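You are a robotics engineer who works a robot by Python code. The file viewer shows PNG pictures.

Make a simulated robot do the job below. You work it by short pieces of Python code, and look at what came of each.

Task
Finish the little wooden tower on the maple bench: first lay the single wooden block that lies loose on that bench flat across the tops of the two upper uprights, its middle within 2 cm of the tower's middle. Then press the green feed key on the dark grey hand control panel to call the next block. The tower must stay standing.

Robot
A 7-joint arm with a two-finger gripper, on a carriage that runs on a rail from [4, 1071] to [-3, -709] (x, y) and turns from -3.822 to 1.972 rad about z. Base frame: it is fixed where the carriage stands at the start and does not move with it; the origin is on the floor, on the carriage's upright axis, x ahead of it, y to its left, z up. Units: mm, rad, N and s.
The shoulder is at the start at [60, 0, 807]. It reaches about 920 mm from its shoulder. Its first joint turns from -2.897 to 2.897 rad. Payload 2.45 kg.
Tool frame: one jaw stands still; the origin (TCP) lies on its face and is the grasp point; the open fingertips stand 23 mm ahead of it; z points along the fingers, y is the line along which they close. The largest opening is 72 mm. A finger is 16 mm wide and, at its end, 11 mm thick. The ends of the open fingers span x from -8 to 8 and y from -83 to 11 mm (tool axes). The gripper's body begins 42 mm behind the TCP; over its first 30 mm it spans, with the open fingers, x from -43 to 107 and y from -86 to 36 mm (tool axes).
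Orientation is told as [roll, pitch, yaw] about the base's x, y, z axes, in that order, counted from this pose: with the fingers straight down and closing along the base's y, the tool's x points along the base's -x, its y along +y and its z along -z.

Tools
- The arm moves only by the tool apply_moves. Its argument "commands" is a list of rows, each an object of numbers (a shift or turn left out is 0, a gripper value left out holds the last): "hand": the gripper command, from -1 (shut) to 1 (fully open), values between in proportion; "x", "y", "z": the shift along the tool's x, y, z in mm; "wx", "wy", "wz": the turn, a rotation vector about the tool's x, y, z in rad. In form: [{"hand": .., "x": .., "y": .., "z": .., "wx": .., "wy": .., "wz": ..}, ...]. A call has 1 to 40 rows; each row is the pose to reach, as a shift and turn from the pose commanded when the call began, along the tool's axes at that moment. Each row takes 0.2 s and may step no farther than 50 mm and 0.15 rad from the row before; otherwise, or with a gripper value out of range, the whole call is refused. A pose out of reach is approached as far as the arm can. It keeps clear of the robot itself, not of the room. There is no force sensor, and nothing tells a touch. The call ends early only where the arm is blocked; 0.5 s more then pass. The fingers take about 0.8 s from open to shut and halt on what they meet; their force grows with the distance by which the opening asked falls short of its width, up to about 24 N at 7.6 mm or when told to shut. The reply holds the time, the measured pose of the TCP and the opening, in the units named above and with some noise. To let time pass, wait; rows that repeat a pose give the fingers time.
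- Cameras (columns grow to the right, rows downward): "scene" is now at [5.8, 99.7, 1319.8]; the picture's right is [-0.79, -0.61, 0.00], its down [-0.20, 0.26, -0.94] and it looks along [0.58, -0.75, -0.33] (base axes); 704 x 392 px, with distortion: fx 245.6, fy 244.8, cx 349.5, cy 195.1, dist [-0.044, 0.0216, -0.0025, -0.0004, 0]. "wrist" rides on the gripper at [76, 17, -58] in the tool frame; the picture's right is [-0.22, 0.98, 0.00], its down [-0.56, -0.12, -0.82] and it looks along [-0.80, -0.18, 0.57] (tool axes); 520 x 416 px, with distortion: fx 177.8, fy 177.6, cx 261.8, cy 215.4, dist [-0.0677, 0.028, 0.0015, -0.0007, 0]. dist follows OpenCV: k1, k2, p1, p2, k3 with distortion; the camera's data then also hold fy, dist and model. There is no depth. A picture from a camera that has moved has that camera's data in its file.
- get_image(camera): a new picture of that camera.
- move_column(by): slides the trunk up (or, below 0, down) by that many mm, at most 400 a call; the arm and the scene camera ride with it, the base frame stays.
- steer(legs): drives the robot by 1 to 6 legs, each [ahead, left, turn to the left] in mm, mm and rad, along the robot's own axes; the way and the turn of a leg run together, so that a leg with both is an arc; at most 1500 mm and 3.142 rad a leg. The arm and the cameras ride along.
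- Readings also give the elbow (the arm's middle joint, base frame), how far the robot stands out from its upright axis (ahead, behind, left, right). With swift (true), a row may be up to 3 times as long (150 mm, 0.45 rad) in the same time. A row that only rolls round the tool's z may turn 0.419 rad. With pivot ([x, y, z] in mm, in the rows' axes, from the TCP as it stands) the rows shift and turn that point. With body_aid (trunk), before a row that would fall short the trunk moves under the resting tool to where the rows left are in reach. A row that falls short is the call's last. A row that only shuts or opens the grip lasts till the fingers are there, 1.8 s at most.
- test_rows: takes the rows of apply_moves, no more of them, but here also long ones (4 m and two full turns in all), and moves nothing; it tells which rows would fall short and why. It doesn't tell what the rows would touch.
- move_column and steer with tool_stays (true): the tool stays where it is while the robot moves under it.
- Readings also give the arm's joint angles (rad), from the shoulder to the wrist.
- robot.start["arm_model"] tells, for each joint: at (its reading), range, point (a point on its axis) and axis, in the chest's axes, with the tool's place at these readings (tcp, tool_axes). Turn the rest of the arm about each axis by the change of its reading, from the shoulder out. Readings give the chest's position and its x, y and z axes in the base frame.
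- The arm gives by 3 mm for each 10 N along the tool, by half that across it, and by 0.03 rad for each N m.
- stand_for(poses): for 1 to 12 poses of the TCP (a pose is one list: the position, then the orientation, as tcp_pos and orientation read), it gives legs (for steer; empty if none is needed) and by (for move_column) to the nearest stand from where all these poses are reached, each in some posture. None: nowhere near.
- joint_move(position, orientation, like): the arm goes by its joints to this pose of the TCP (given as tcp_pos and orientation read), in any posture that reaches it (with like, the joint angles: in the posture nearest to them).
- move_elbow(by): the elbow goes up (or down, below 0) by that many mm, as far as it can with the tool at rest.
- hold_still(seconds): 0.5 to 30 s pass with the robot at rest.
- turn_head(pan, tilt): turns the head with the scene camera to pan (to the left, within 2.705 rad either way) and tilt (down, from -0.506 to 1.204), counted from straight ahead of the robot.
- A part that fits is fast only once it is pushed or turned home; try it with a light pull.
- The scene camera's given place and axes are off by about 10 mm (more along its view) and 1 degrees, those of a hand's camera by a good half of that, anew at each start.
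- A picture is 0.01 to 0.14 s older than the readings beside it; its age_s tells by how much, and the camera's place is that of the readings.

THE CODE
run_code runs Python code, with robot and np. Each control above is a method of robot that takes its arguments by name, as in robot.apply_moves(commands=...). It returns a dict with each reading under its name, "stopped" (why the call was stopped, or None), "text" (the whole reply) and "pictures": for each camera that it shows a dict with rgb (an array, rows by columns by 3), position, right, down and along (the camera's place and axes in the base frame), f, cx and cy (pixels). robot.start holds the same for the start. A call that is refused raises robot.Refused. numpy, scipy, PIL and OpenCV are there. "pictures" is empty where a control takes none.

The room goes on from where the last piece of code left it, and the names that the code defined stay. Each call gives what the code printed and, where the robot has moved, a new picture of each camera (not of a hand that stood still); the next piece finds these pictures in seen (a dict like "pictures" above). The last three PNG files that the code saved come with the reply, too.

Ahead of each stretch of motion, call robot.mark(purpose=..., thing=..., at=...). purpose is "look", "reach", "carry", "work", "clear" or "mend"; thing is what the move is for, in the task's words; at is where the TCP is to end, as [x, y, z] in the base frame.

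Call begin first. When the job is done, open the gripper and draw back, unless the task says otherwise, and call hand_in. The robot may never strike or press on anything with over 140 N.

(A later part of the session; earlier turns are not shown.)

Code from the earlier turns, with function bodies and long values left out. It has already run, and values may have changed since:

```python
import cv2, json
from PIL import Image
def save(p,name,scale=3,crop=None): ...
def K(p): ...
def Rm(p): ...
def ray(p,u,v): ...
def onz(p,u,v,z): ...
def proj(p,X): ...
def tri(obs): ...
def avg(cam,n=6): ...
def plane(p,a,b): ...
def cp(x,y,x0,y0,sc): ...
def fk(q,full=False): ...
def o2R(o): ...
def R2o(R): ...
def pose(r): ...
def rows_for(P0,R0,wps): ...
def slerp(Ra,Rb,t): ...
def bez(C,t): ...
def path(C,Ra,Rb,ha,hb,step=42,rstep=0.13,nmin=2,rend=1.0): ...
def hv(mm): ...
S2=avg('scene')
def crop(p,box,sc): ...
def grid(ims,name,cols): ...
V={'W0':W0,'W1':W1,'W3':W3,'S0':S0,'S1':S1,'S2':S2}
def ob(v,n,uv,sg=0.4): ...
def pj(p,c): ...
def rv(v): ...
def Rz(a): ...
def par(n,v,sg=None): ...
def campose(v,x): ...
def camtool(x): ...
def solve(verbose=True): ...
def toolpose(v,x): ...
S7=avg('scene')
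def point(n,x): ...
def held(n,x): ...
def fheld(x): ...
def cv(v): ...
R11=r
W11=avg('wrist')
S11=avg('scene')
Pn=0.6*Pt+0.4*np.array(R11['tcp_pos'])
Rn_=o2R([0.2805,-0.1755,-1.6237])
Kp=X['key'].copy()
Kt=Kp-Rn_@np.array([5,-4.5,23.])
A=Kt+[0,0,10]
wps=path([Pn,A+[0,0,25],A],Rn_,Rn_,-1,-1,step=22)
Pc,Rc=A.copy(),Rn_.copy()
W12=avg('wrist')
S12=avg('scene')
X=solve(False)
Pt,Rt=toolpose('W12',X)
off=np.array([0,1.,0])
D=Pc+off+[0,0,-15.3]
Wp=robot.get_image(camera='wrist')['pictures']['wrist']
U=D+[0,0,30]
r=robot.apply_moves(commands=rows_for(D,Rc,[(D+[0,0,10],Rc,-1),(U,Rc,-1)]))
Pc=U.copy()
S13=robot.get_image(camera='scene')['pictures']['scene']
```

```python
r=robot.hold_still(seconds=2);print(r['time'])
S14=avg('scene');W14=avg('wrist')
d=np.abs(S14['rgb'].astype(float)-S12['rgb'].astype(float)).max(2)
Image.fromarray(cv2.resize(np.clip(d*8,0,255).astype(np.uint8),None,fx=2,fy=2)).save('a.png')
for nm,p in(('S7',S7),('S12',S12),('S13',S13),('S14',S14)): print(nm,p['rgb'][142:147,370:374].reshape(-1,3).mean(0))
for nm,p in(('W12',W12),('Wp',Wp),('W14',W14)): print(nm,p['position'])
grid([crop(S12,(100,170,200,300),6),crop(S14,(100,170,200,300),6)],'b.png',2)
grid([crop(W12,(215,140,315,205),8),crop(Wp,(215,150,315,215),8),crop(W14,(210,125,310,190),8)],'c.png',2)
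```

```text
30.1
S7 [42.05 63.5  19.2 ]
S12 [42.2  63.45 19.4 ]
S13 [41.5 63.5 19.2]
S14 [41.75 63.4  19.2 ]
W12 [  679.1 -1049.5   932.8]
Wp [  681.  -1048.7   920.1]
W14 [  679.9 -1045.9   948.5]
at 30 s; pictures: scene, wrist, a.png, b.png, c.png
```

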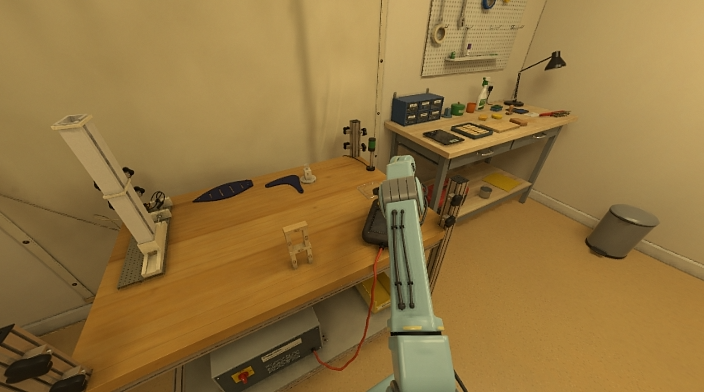

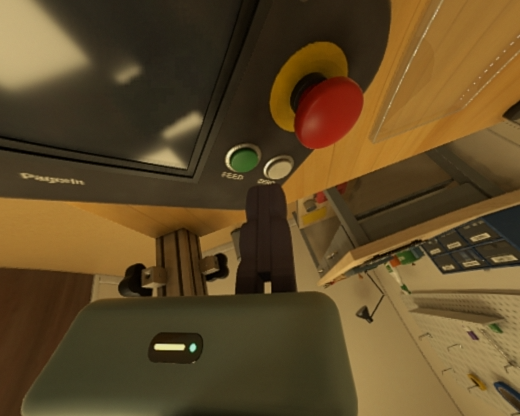

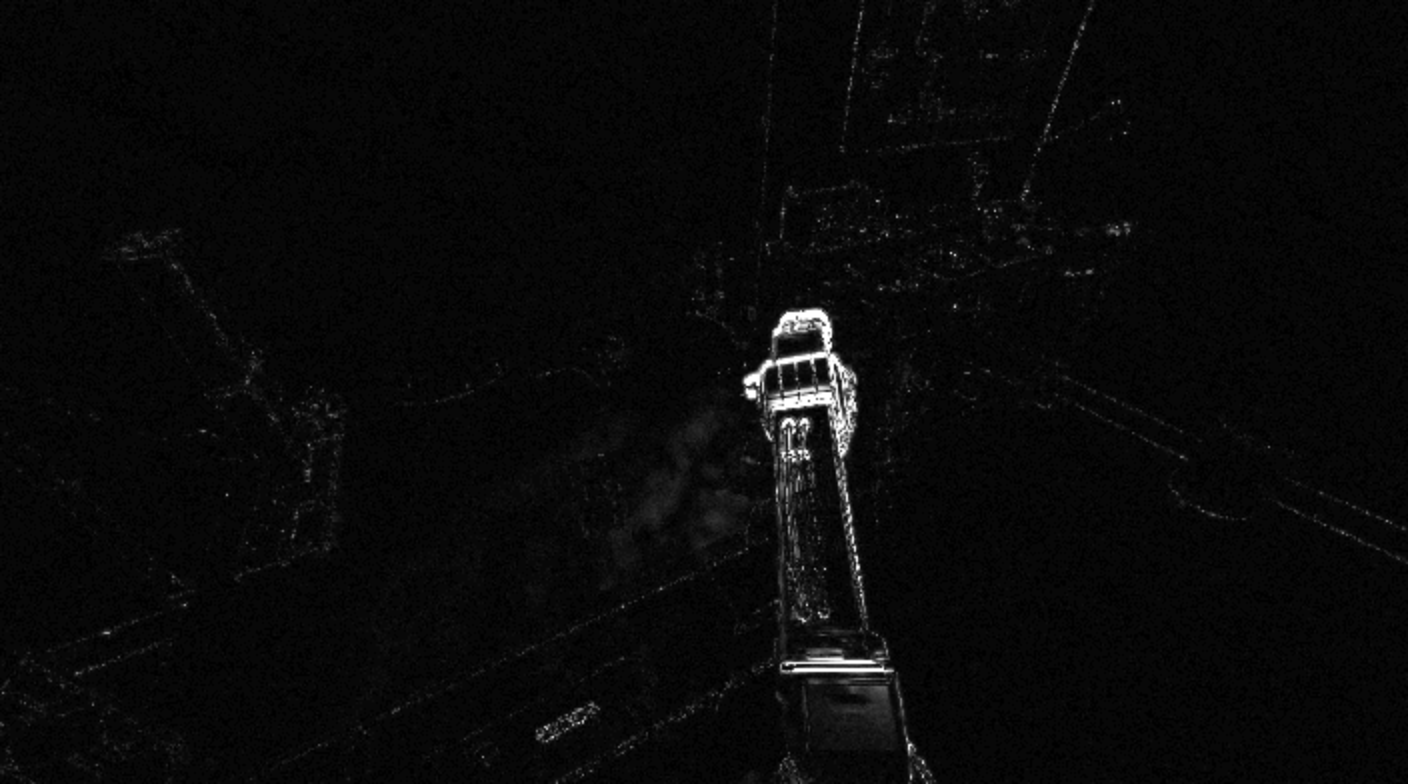

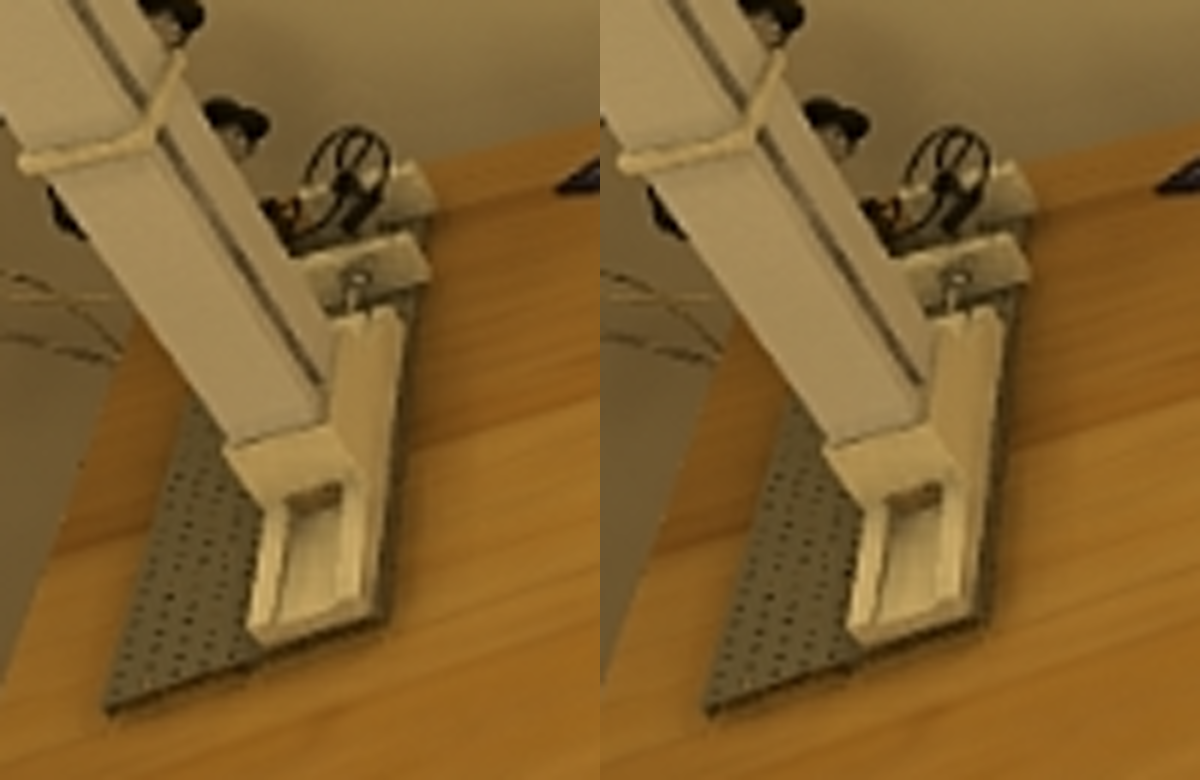

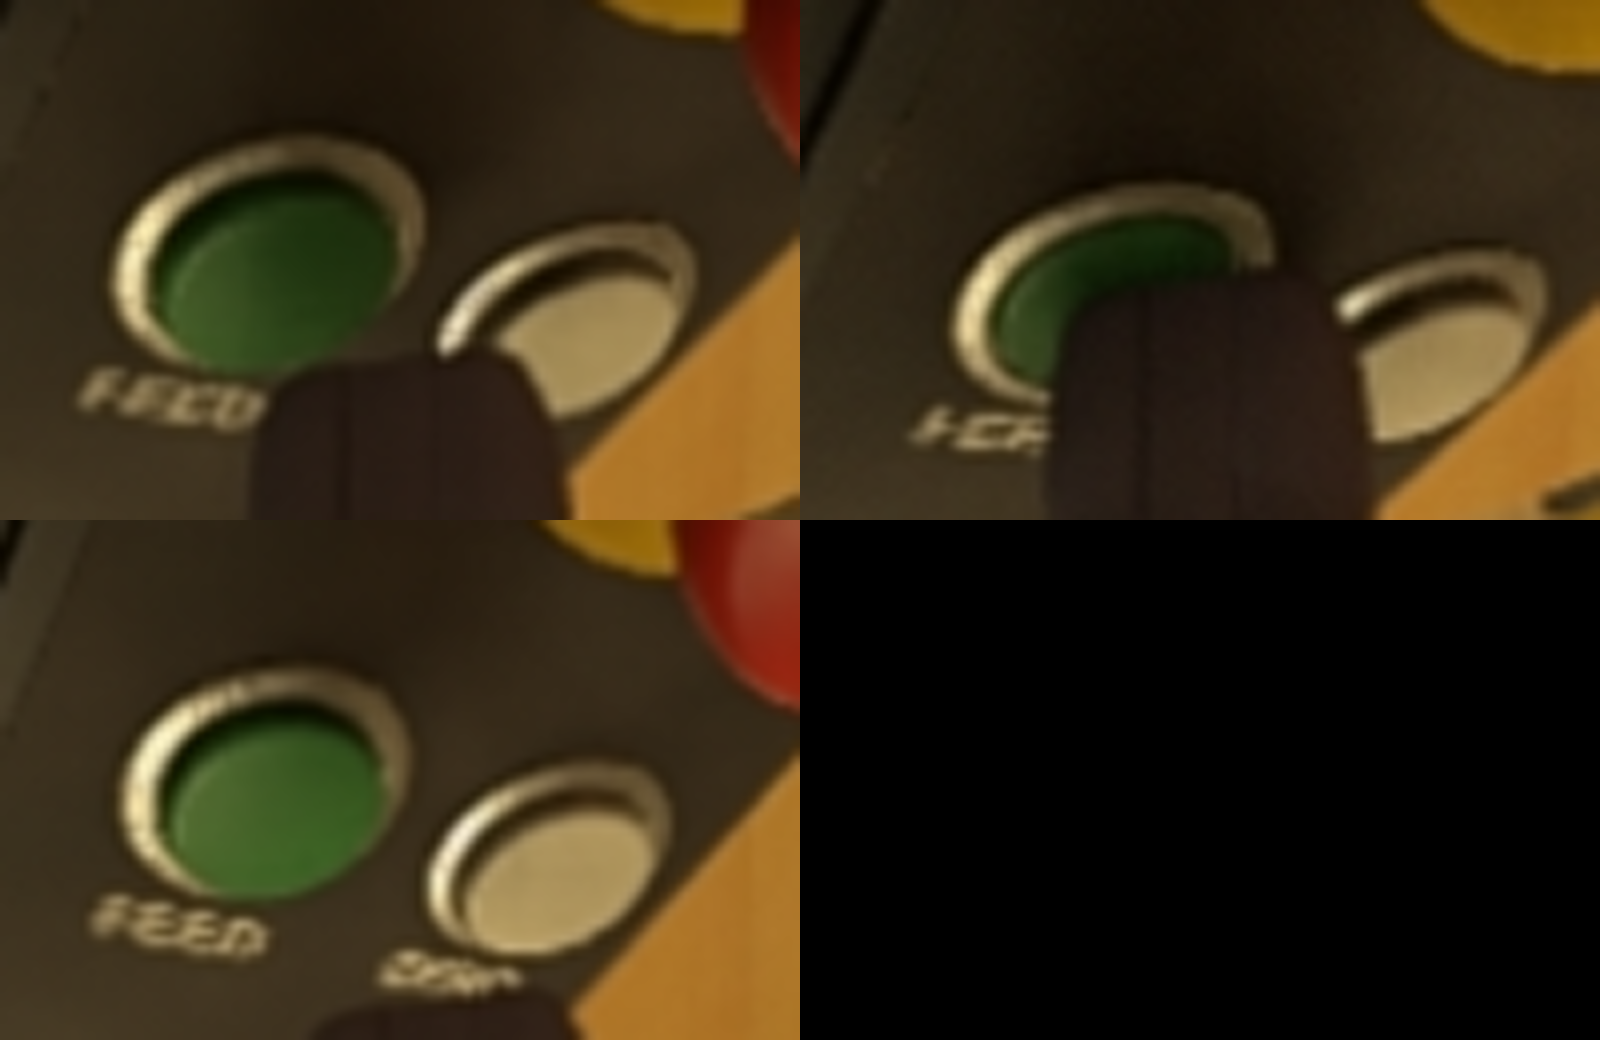

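```python
print('lamp in Wp',proj(Wp,[1107,-1316,961]),proj(Wp,[1107,-1316,805]),tri([(S7,372,144.5),(S2,422,133)]))
for nm,q,ch,cmd in(('hover',[0.492,1.061,-0.318,0.873,0.065,1.075,0.527],1016.4,Pn[2]),('above',[0.504,1.159,-0.304,0.831,0.096,1.002,0.548],1016.4,A[2]),('press',[0.503,1.169,-0.298,0.846,0.108,0.969,0.555],1016.5,D[2]),('up',[0.499,1.136,-0.309,0.833,0.086,1.031,0.545],1017.5,U[2])):
    p_,R_=fk(np.array(q));print(nm,p_[2]+ch,cmd,p_[2]+ch-cmd)
# rectify onto the panel plane to compare
def rect(p,o,R,z,c=(688,-1138),half=45,sc=8):
    xs=np.arange(-half,half,1/sc);gx,gy=np.meshgrid(xs,xs)
    Pw=np.stack([c[0]+gx,c[1]-gy,np.full_like(gx,z)],-1).reshape(-1,3)
    uv=pj(p,((Pw-o)@R).T).T.reshape(*gx.shape,2).astype(np.float32)
    return cv2.remap(p['rgb'],uv[...,0],uv[...,1],cv2.INTER_CUBIC)
ims=[]
for p in(W11,W12,Wp,W14):
    R=Rm(p);ims.append(np.clip(rect(p,p['position']+R@X['Wt'],R@rv(X['Wr']),847.5)*1.5,0,255).astype(np.uint8))
grid(ims,'a.png',2)
grid([crop(W12,(0,0,520,300),2),crop(Wp,(0,0,520,300),2)],'b.png',1)
```

```text
lamp in Wp [[908.56 192.47]] [[548.85 113.99]] (array([ 1076.93, -1280.04,   975.74]), [array([-0.1, -0.4]), array([0.1, 0.3])])
hover 941.2809368223994 942.754273007269 -1.473336184869595
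above 885.6745822855389 885.8679244151781 -0.19334212963917707
press 874.0698466084292 870.5679244151781 3.501922193251062
up 902.3177572693305 900.5679244151781 1.7498328541523733
at 30 s; pictures: a.png, b.png
```

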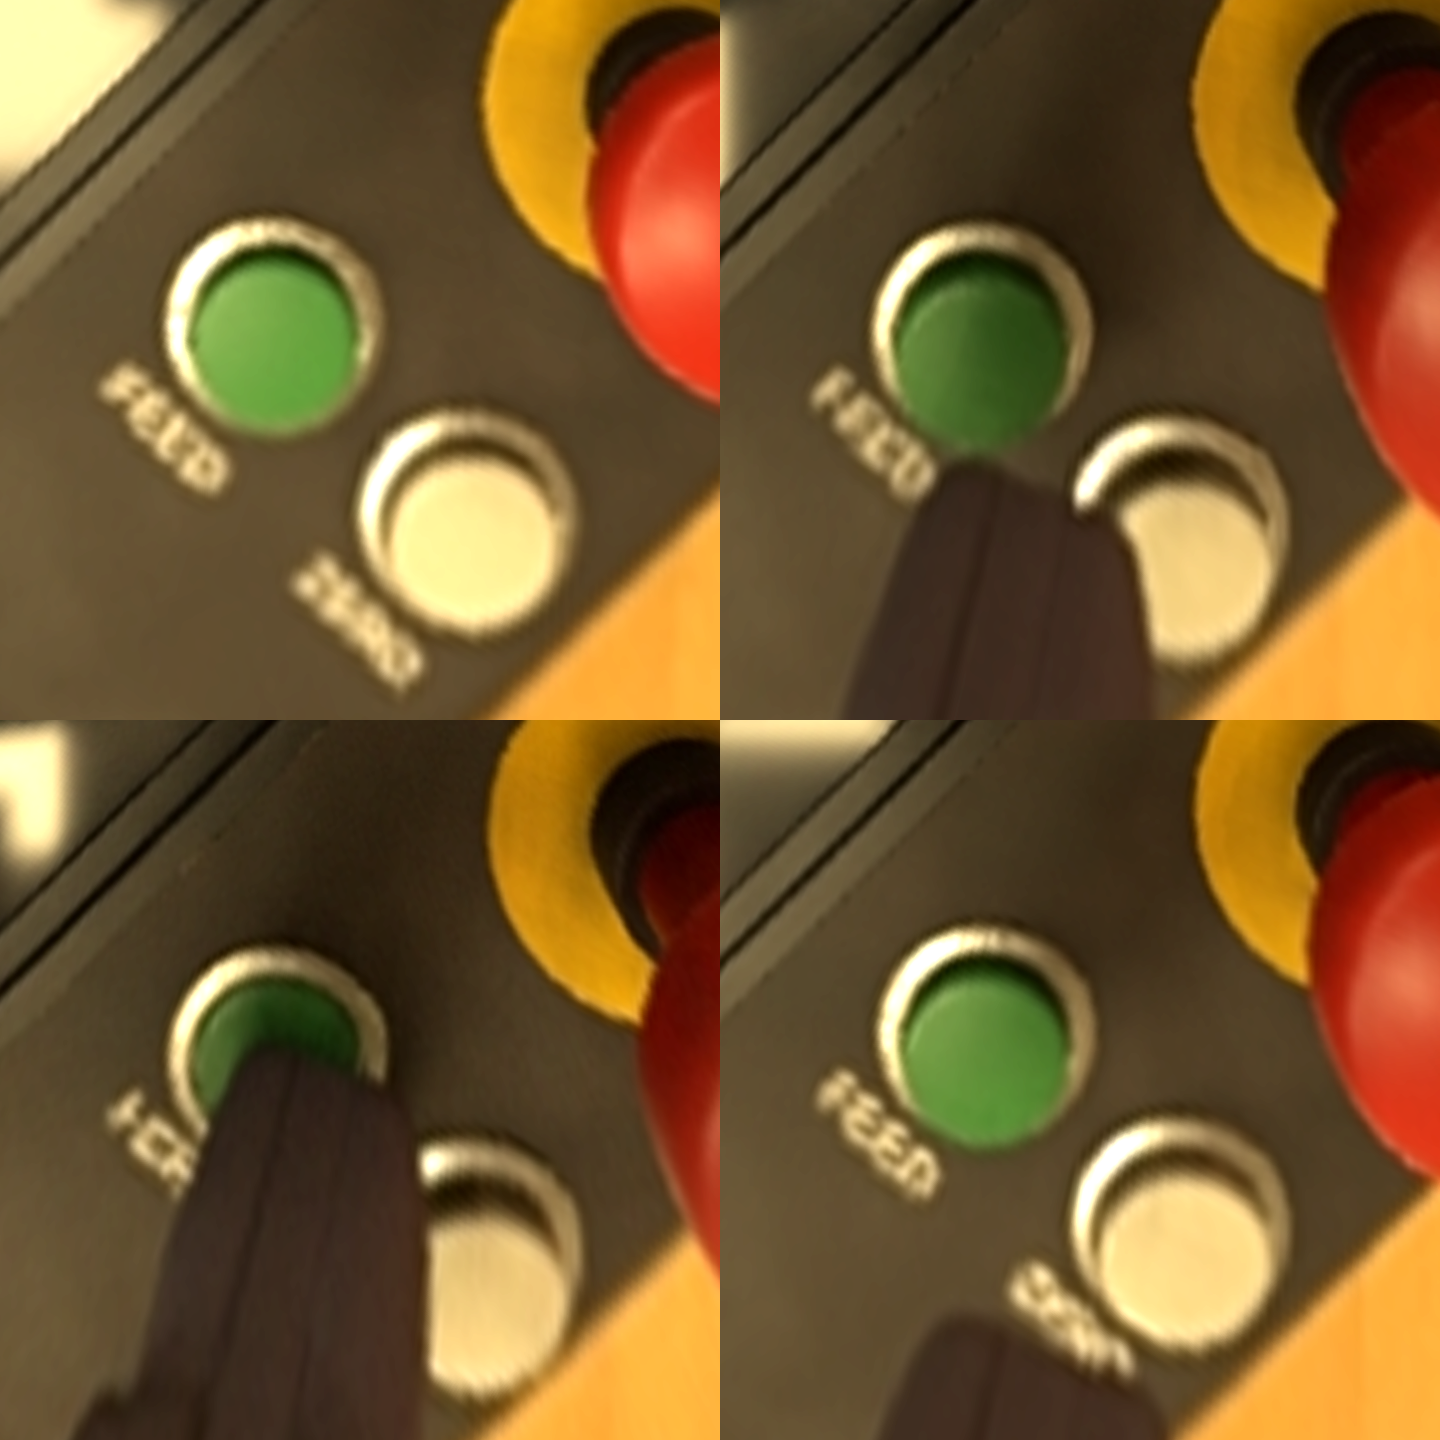

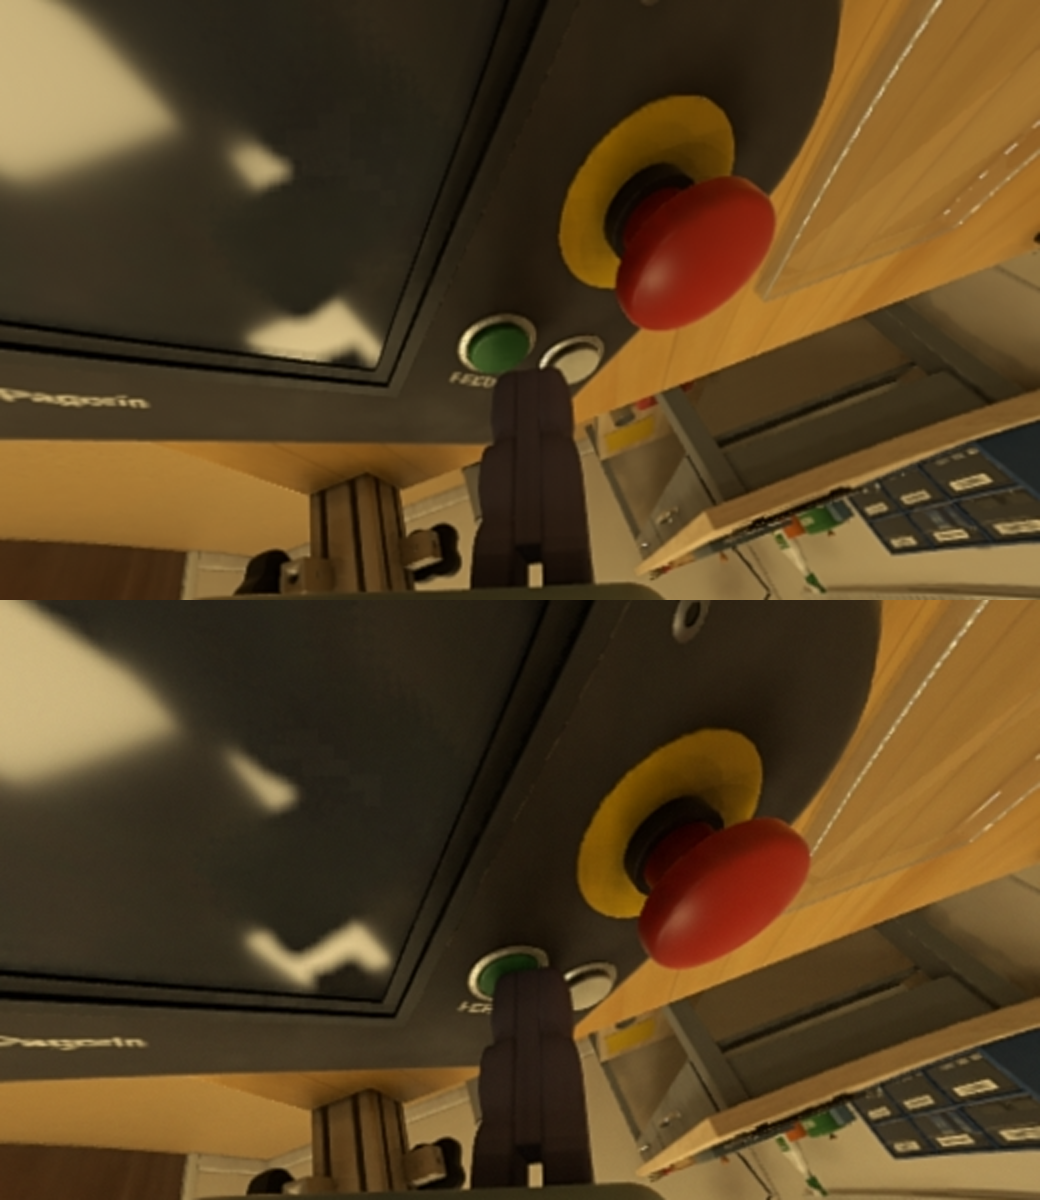

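```python
D2=D+[0,0,-4.0]
robot.mark(purpose='mend',thing='green feed key',at=D2.round().tolist())
r=robot.apply_moves(commands=rows_for(Pc,Rc,[(D+[0,0,16],Rc,-1),(D+[0,0,6],Rc,-1),(D,Rc,-1),(D2,Rc,-1)]));print(r['text'])
Sq=robot.get_image(camera='scene')['pictures']['scene'];Wq=robot.get_image(camera='wrist')['pictures']['wrist']
robot.mark(purpose='clear',thing='green feed key',at=U.round().tolist())
r2=robot.apply_moves(commands=rows_for(D2,Rc,[(D+[0,0,10],Rc,-1),(U,Rc,-1)]));print(r2['time'],r2['tcp_pos'])
S15=robot.get_image(camera='scene')['pictures']['scene']
print(fk(np.array(r['joint angles']))[0][2]+r['chest position'][2],Wq['position'])
for nm,p in(('Sq',Sq),('S15',S15)): print(nm,p['rgb'][142:147,370:374].reshape(-1,3).mean(0))
grid([crop(Wp,(215,150,315,215),8),crop(Wq,(215,150,315,215),8)],'a.png',2)
grid([crop(Sq,(100,110,420,300),3),crop(S15,(100,110,420,300),3)],'b.png',1)
```

```text
time: 31.1
tcp_pos: [675.9, -1131.9, 872.4]
orientation: [0.283, -0.18, -1.625]
opening: 0.2
joint angles: [0.501, 1.169, -0.297, 0.853, 0.112, 0.962, 0.557]
elbow: [388.2, -894.5, 1140.3]
joints allow a turn about the tool's z of: [2.793, -4.014]
trunk travel left (down, up): [-500.0, 90.0]
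robot x, y, heading: [-0.3, -693.4, -0.007]
stands out: [700.0, 228.0, 1977.0, 466.0]
chest position: [-3.3, -696.0, 1016.3]
chest axes: [[1.0, -0.0046, 0.0005], [0.0046, 1.0, -0.0003], [-0.0005, 0.0003, 1.0]]
head pan, tilt: [-0.499, 0.599]
31.9 [675.2, -1131.4, 901.2]
871.6611613504153 [  680.5 -1045.7   919.3]
Sq [42.2  63.15 19.1 ]
S15 [41.25 63.3  19.75]
at 32 s; pictures: scene, wrist, a.png, b.png
```

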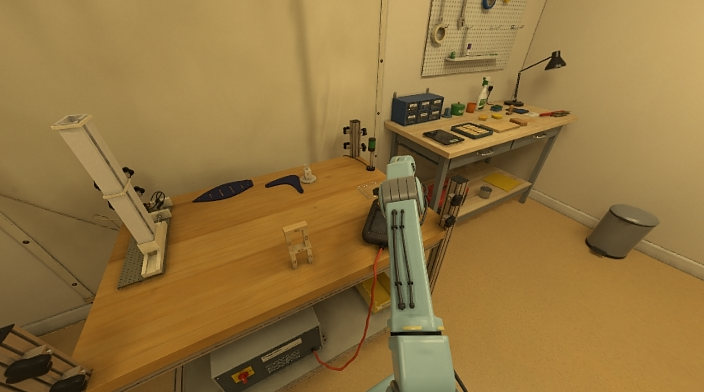

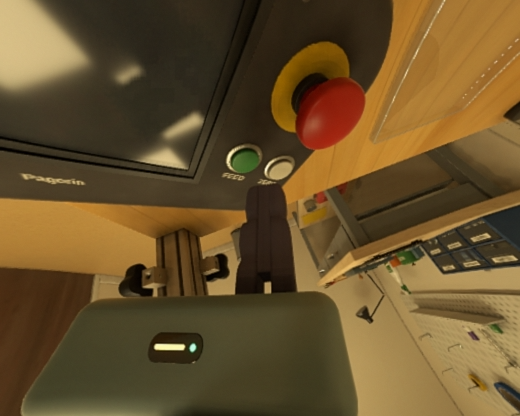

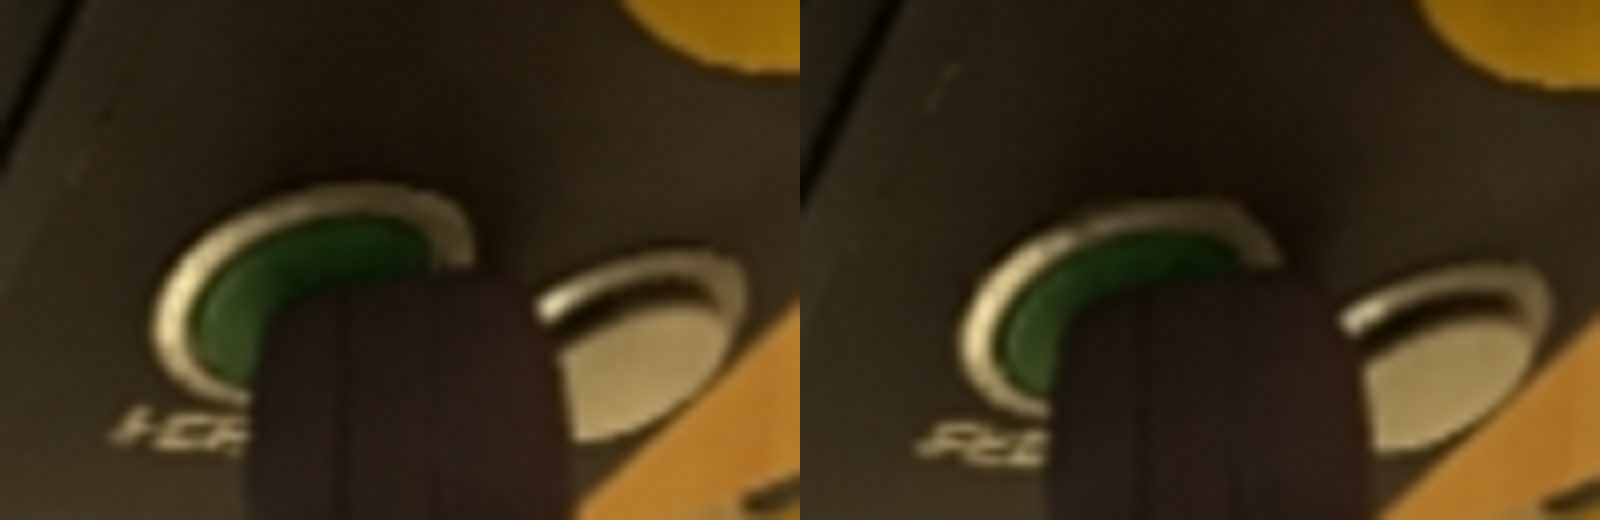

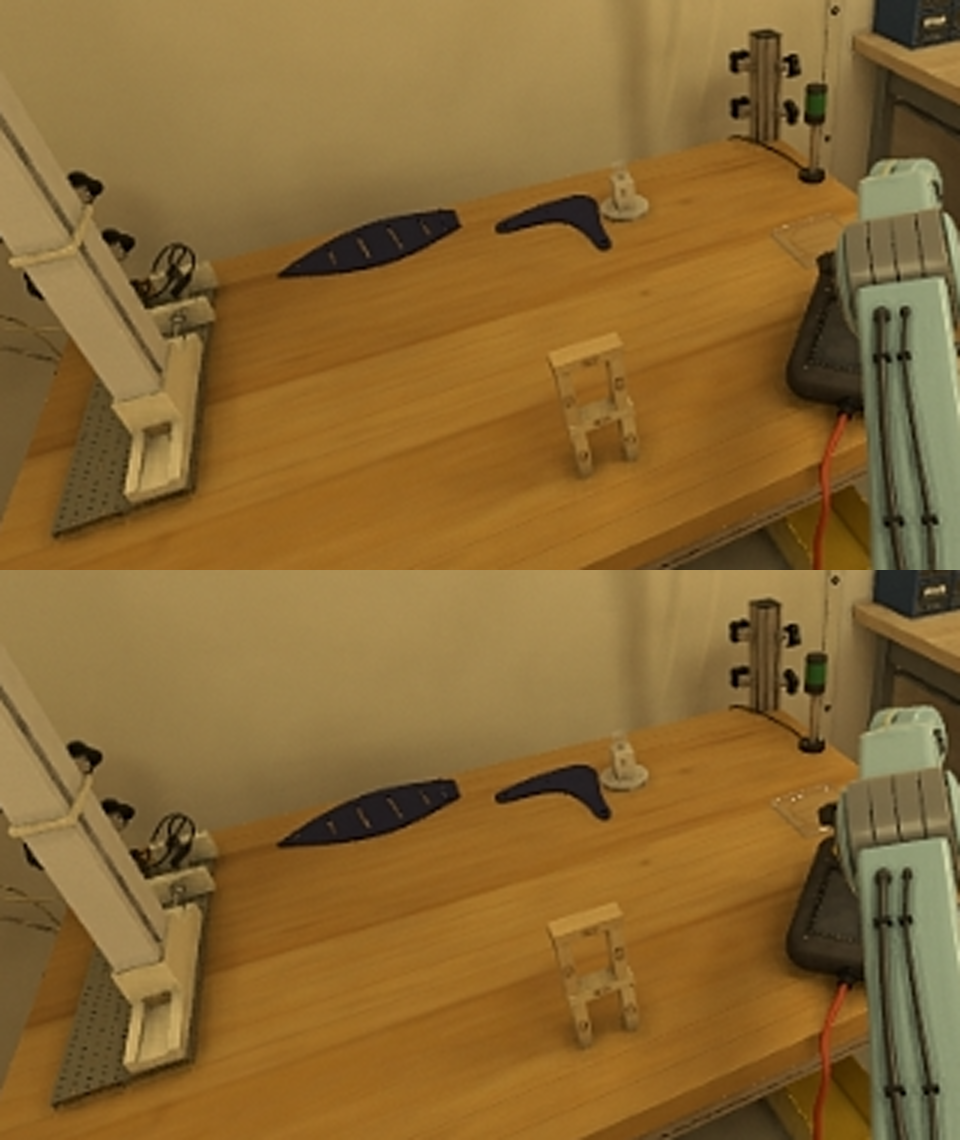

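```python
E=Pc+[-65,45,150]
wps=path([Pc,Pc+[-8,6,80],E],Rc,Rc,-1,-1,step=40)
n=len(wps);wps=[(p,R_,-1 if i<1 else -1+2*i/(n-1)) for i,(p,R_,h) in enumerate(wps)]
robot.mark(purpose='clear',thing='green feed key',at=E.round().tolist())
r=robot.apply_moves(commands=rows_for(Pc,Rc,wps));print(r['text'])
Pc=E.copy()
S16=avg('scene');W16=avg('wrist')
print(S16['rgb'][142:147,370:374].reshape(-1,3).mean(0))
grid([crop(S11,(270,205,330,280),10),crop(S16,(270,205,330,280),10)],'a.png',2)
grid([crop(S7,(100,110,460,300),3),crop(S16,(100,110,460,300),3)],'b.png',1)
```

```text
time: 33.5
tcp_pos: [610.4, -1085.4, 1051.3]
orientation: [0.283, -0.179, -1.623]
opening: 71.6
joint angles: [0.429, 0.749, -0.349, 1.185, 0.028, 1.079, 0.501]
elbow: [325.1, -834.3, 1288.5]
joints allow a turn about the tool's z of: [3.665, -4.014]
trunk travel left (down, up): [-500.0, 90.0]
robot x, y, heading: [-0.3, -693.4, -0.007]
stands out: [635.0, 228.0, 1977.0, 420.0]
chest position: [-3.2, -696.2, 1016.9]
chest axes: [[1.0, -0.0046, -0.0001], [0.0046, 1.0, 0.0002], [0.0001, -0.0002, 1.0]]
head pan, tilt: [-0.499, 0.599]
[41.45 63.3  19.4 ]
at 33 s; pictures: scene, wrist, a.png, b.png
```

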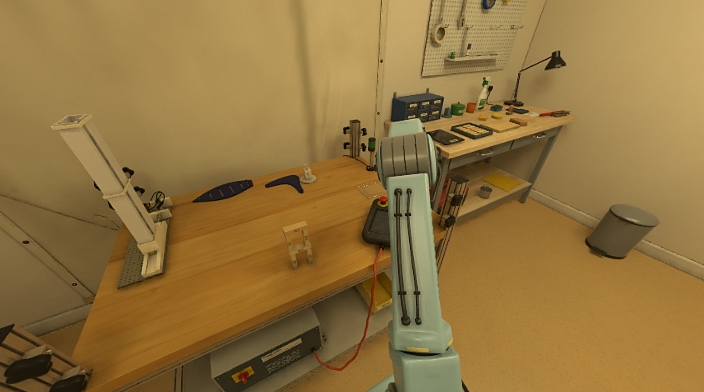

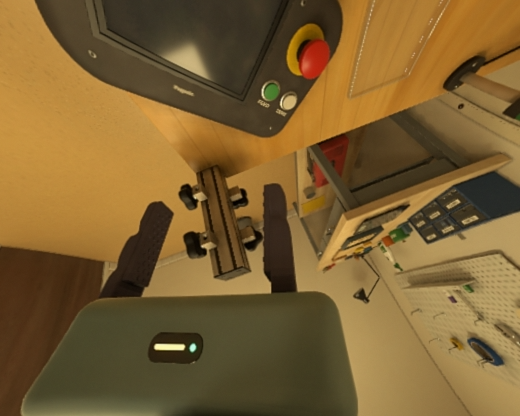

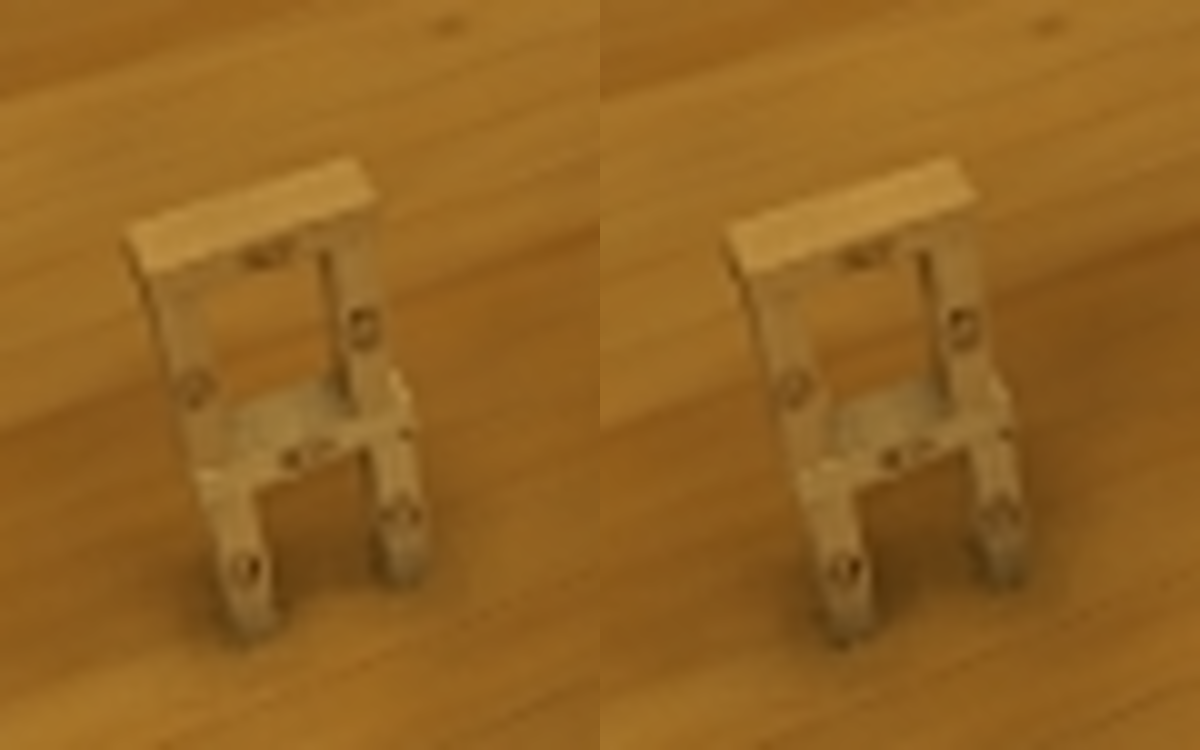

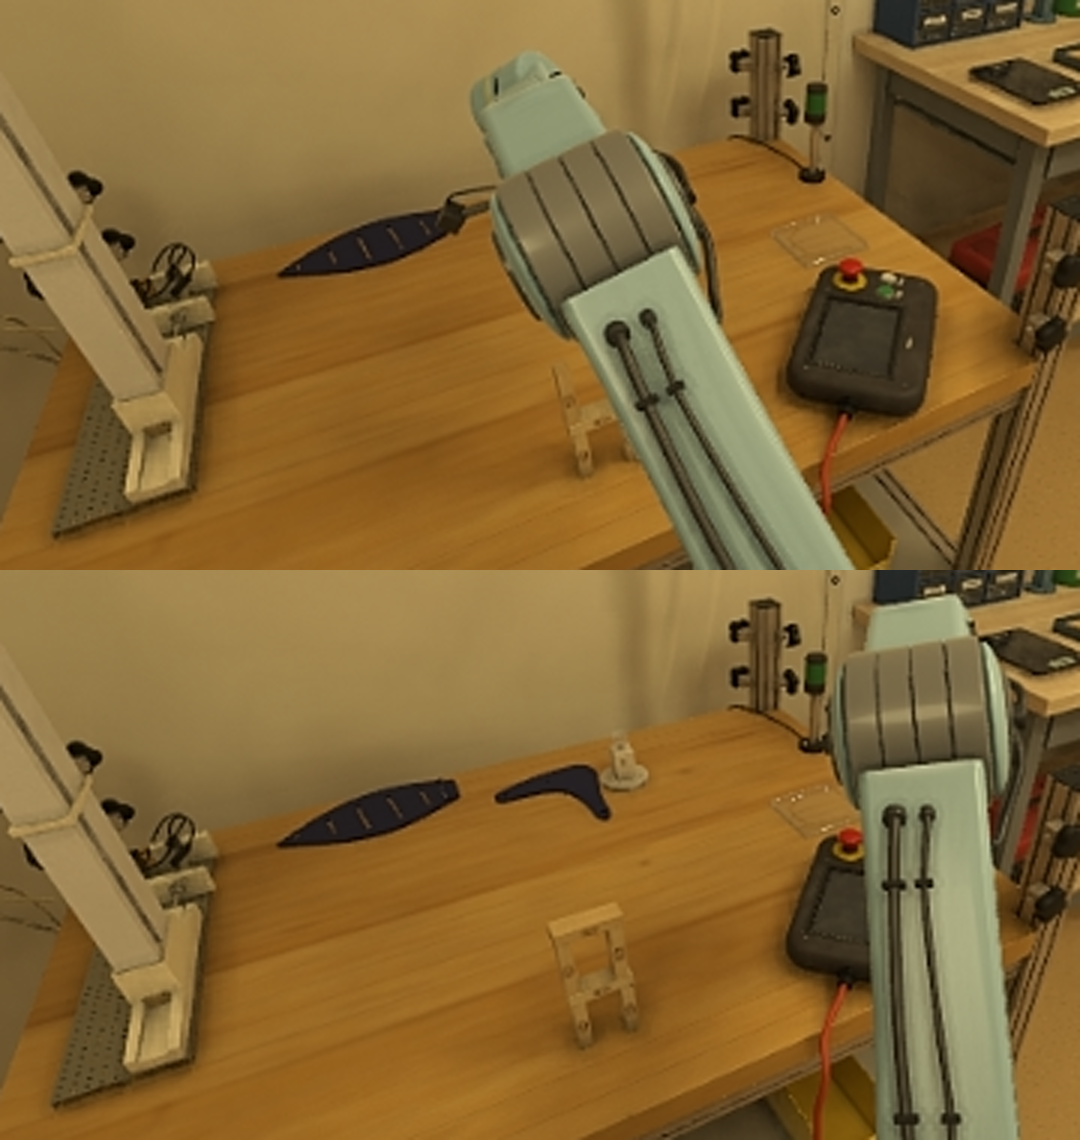

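Request:
hand_in()

```text
Handed in.
```

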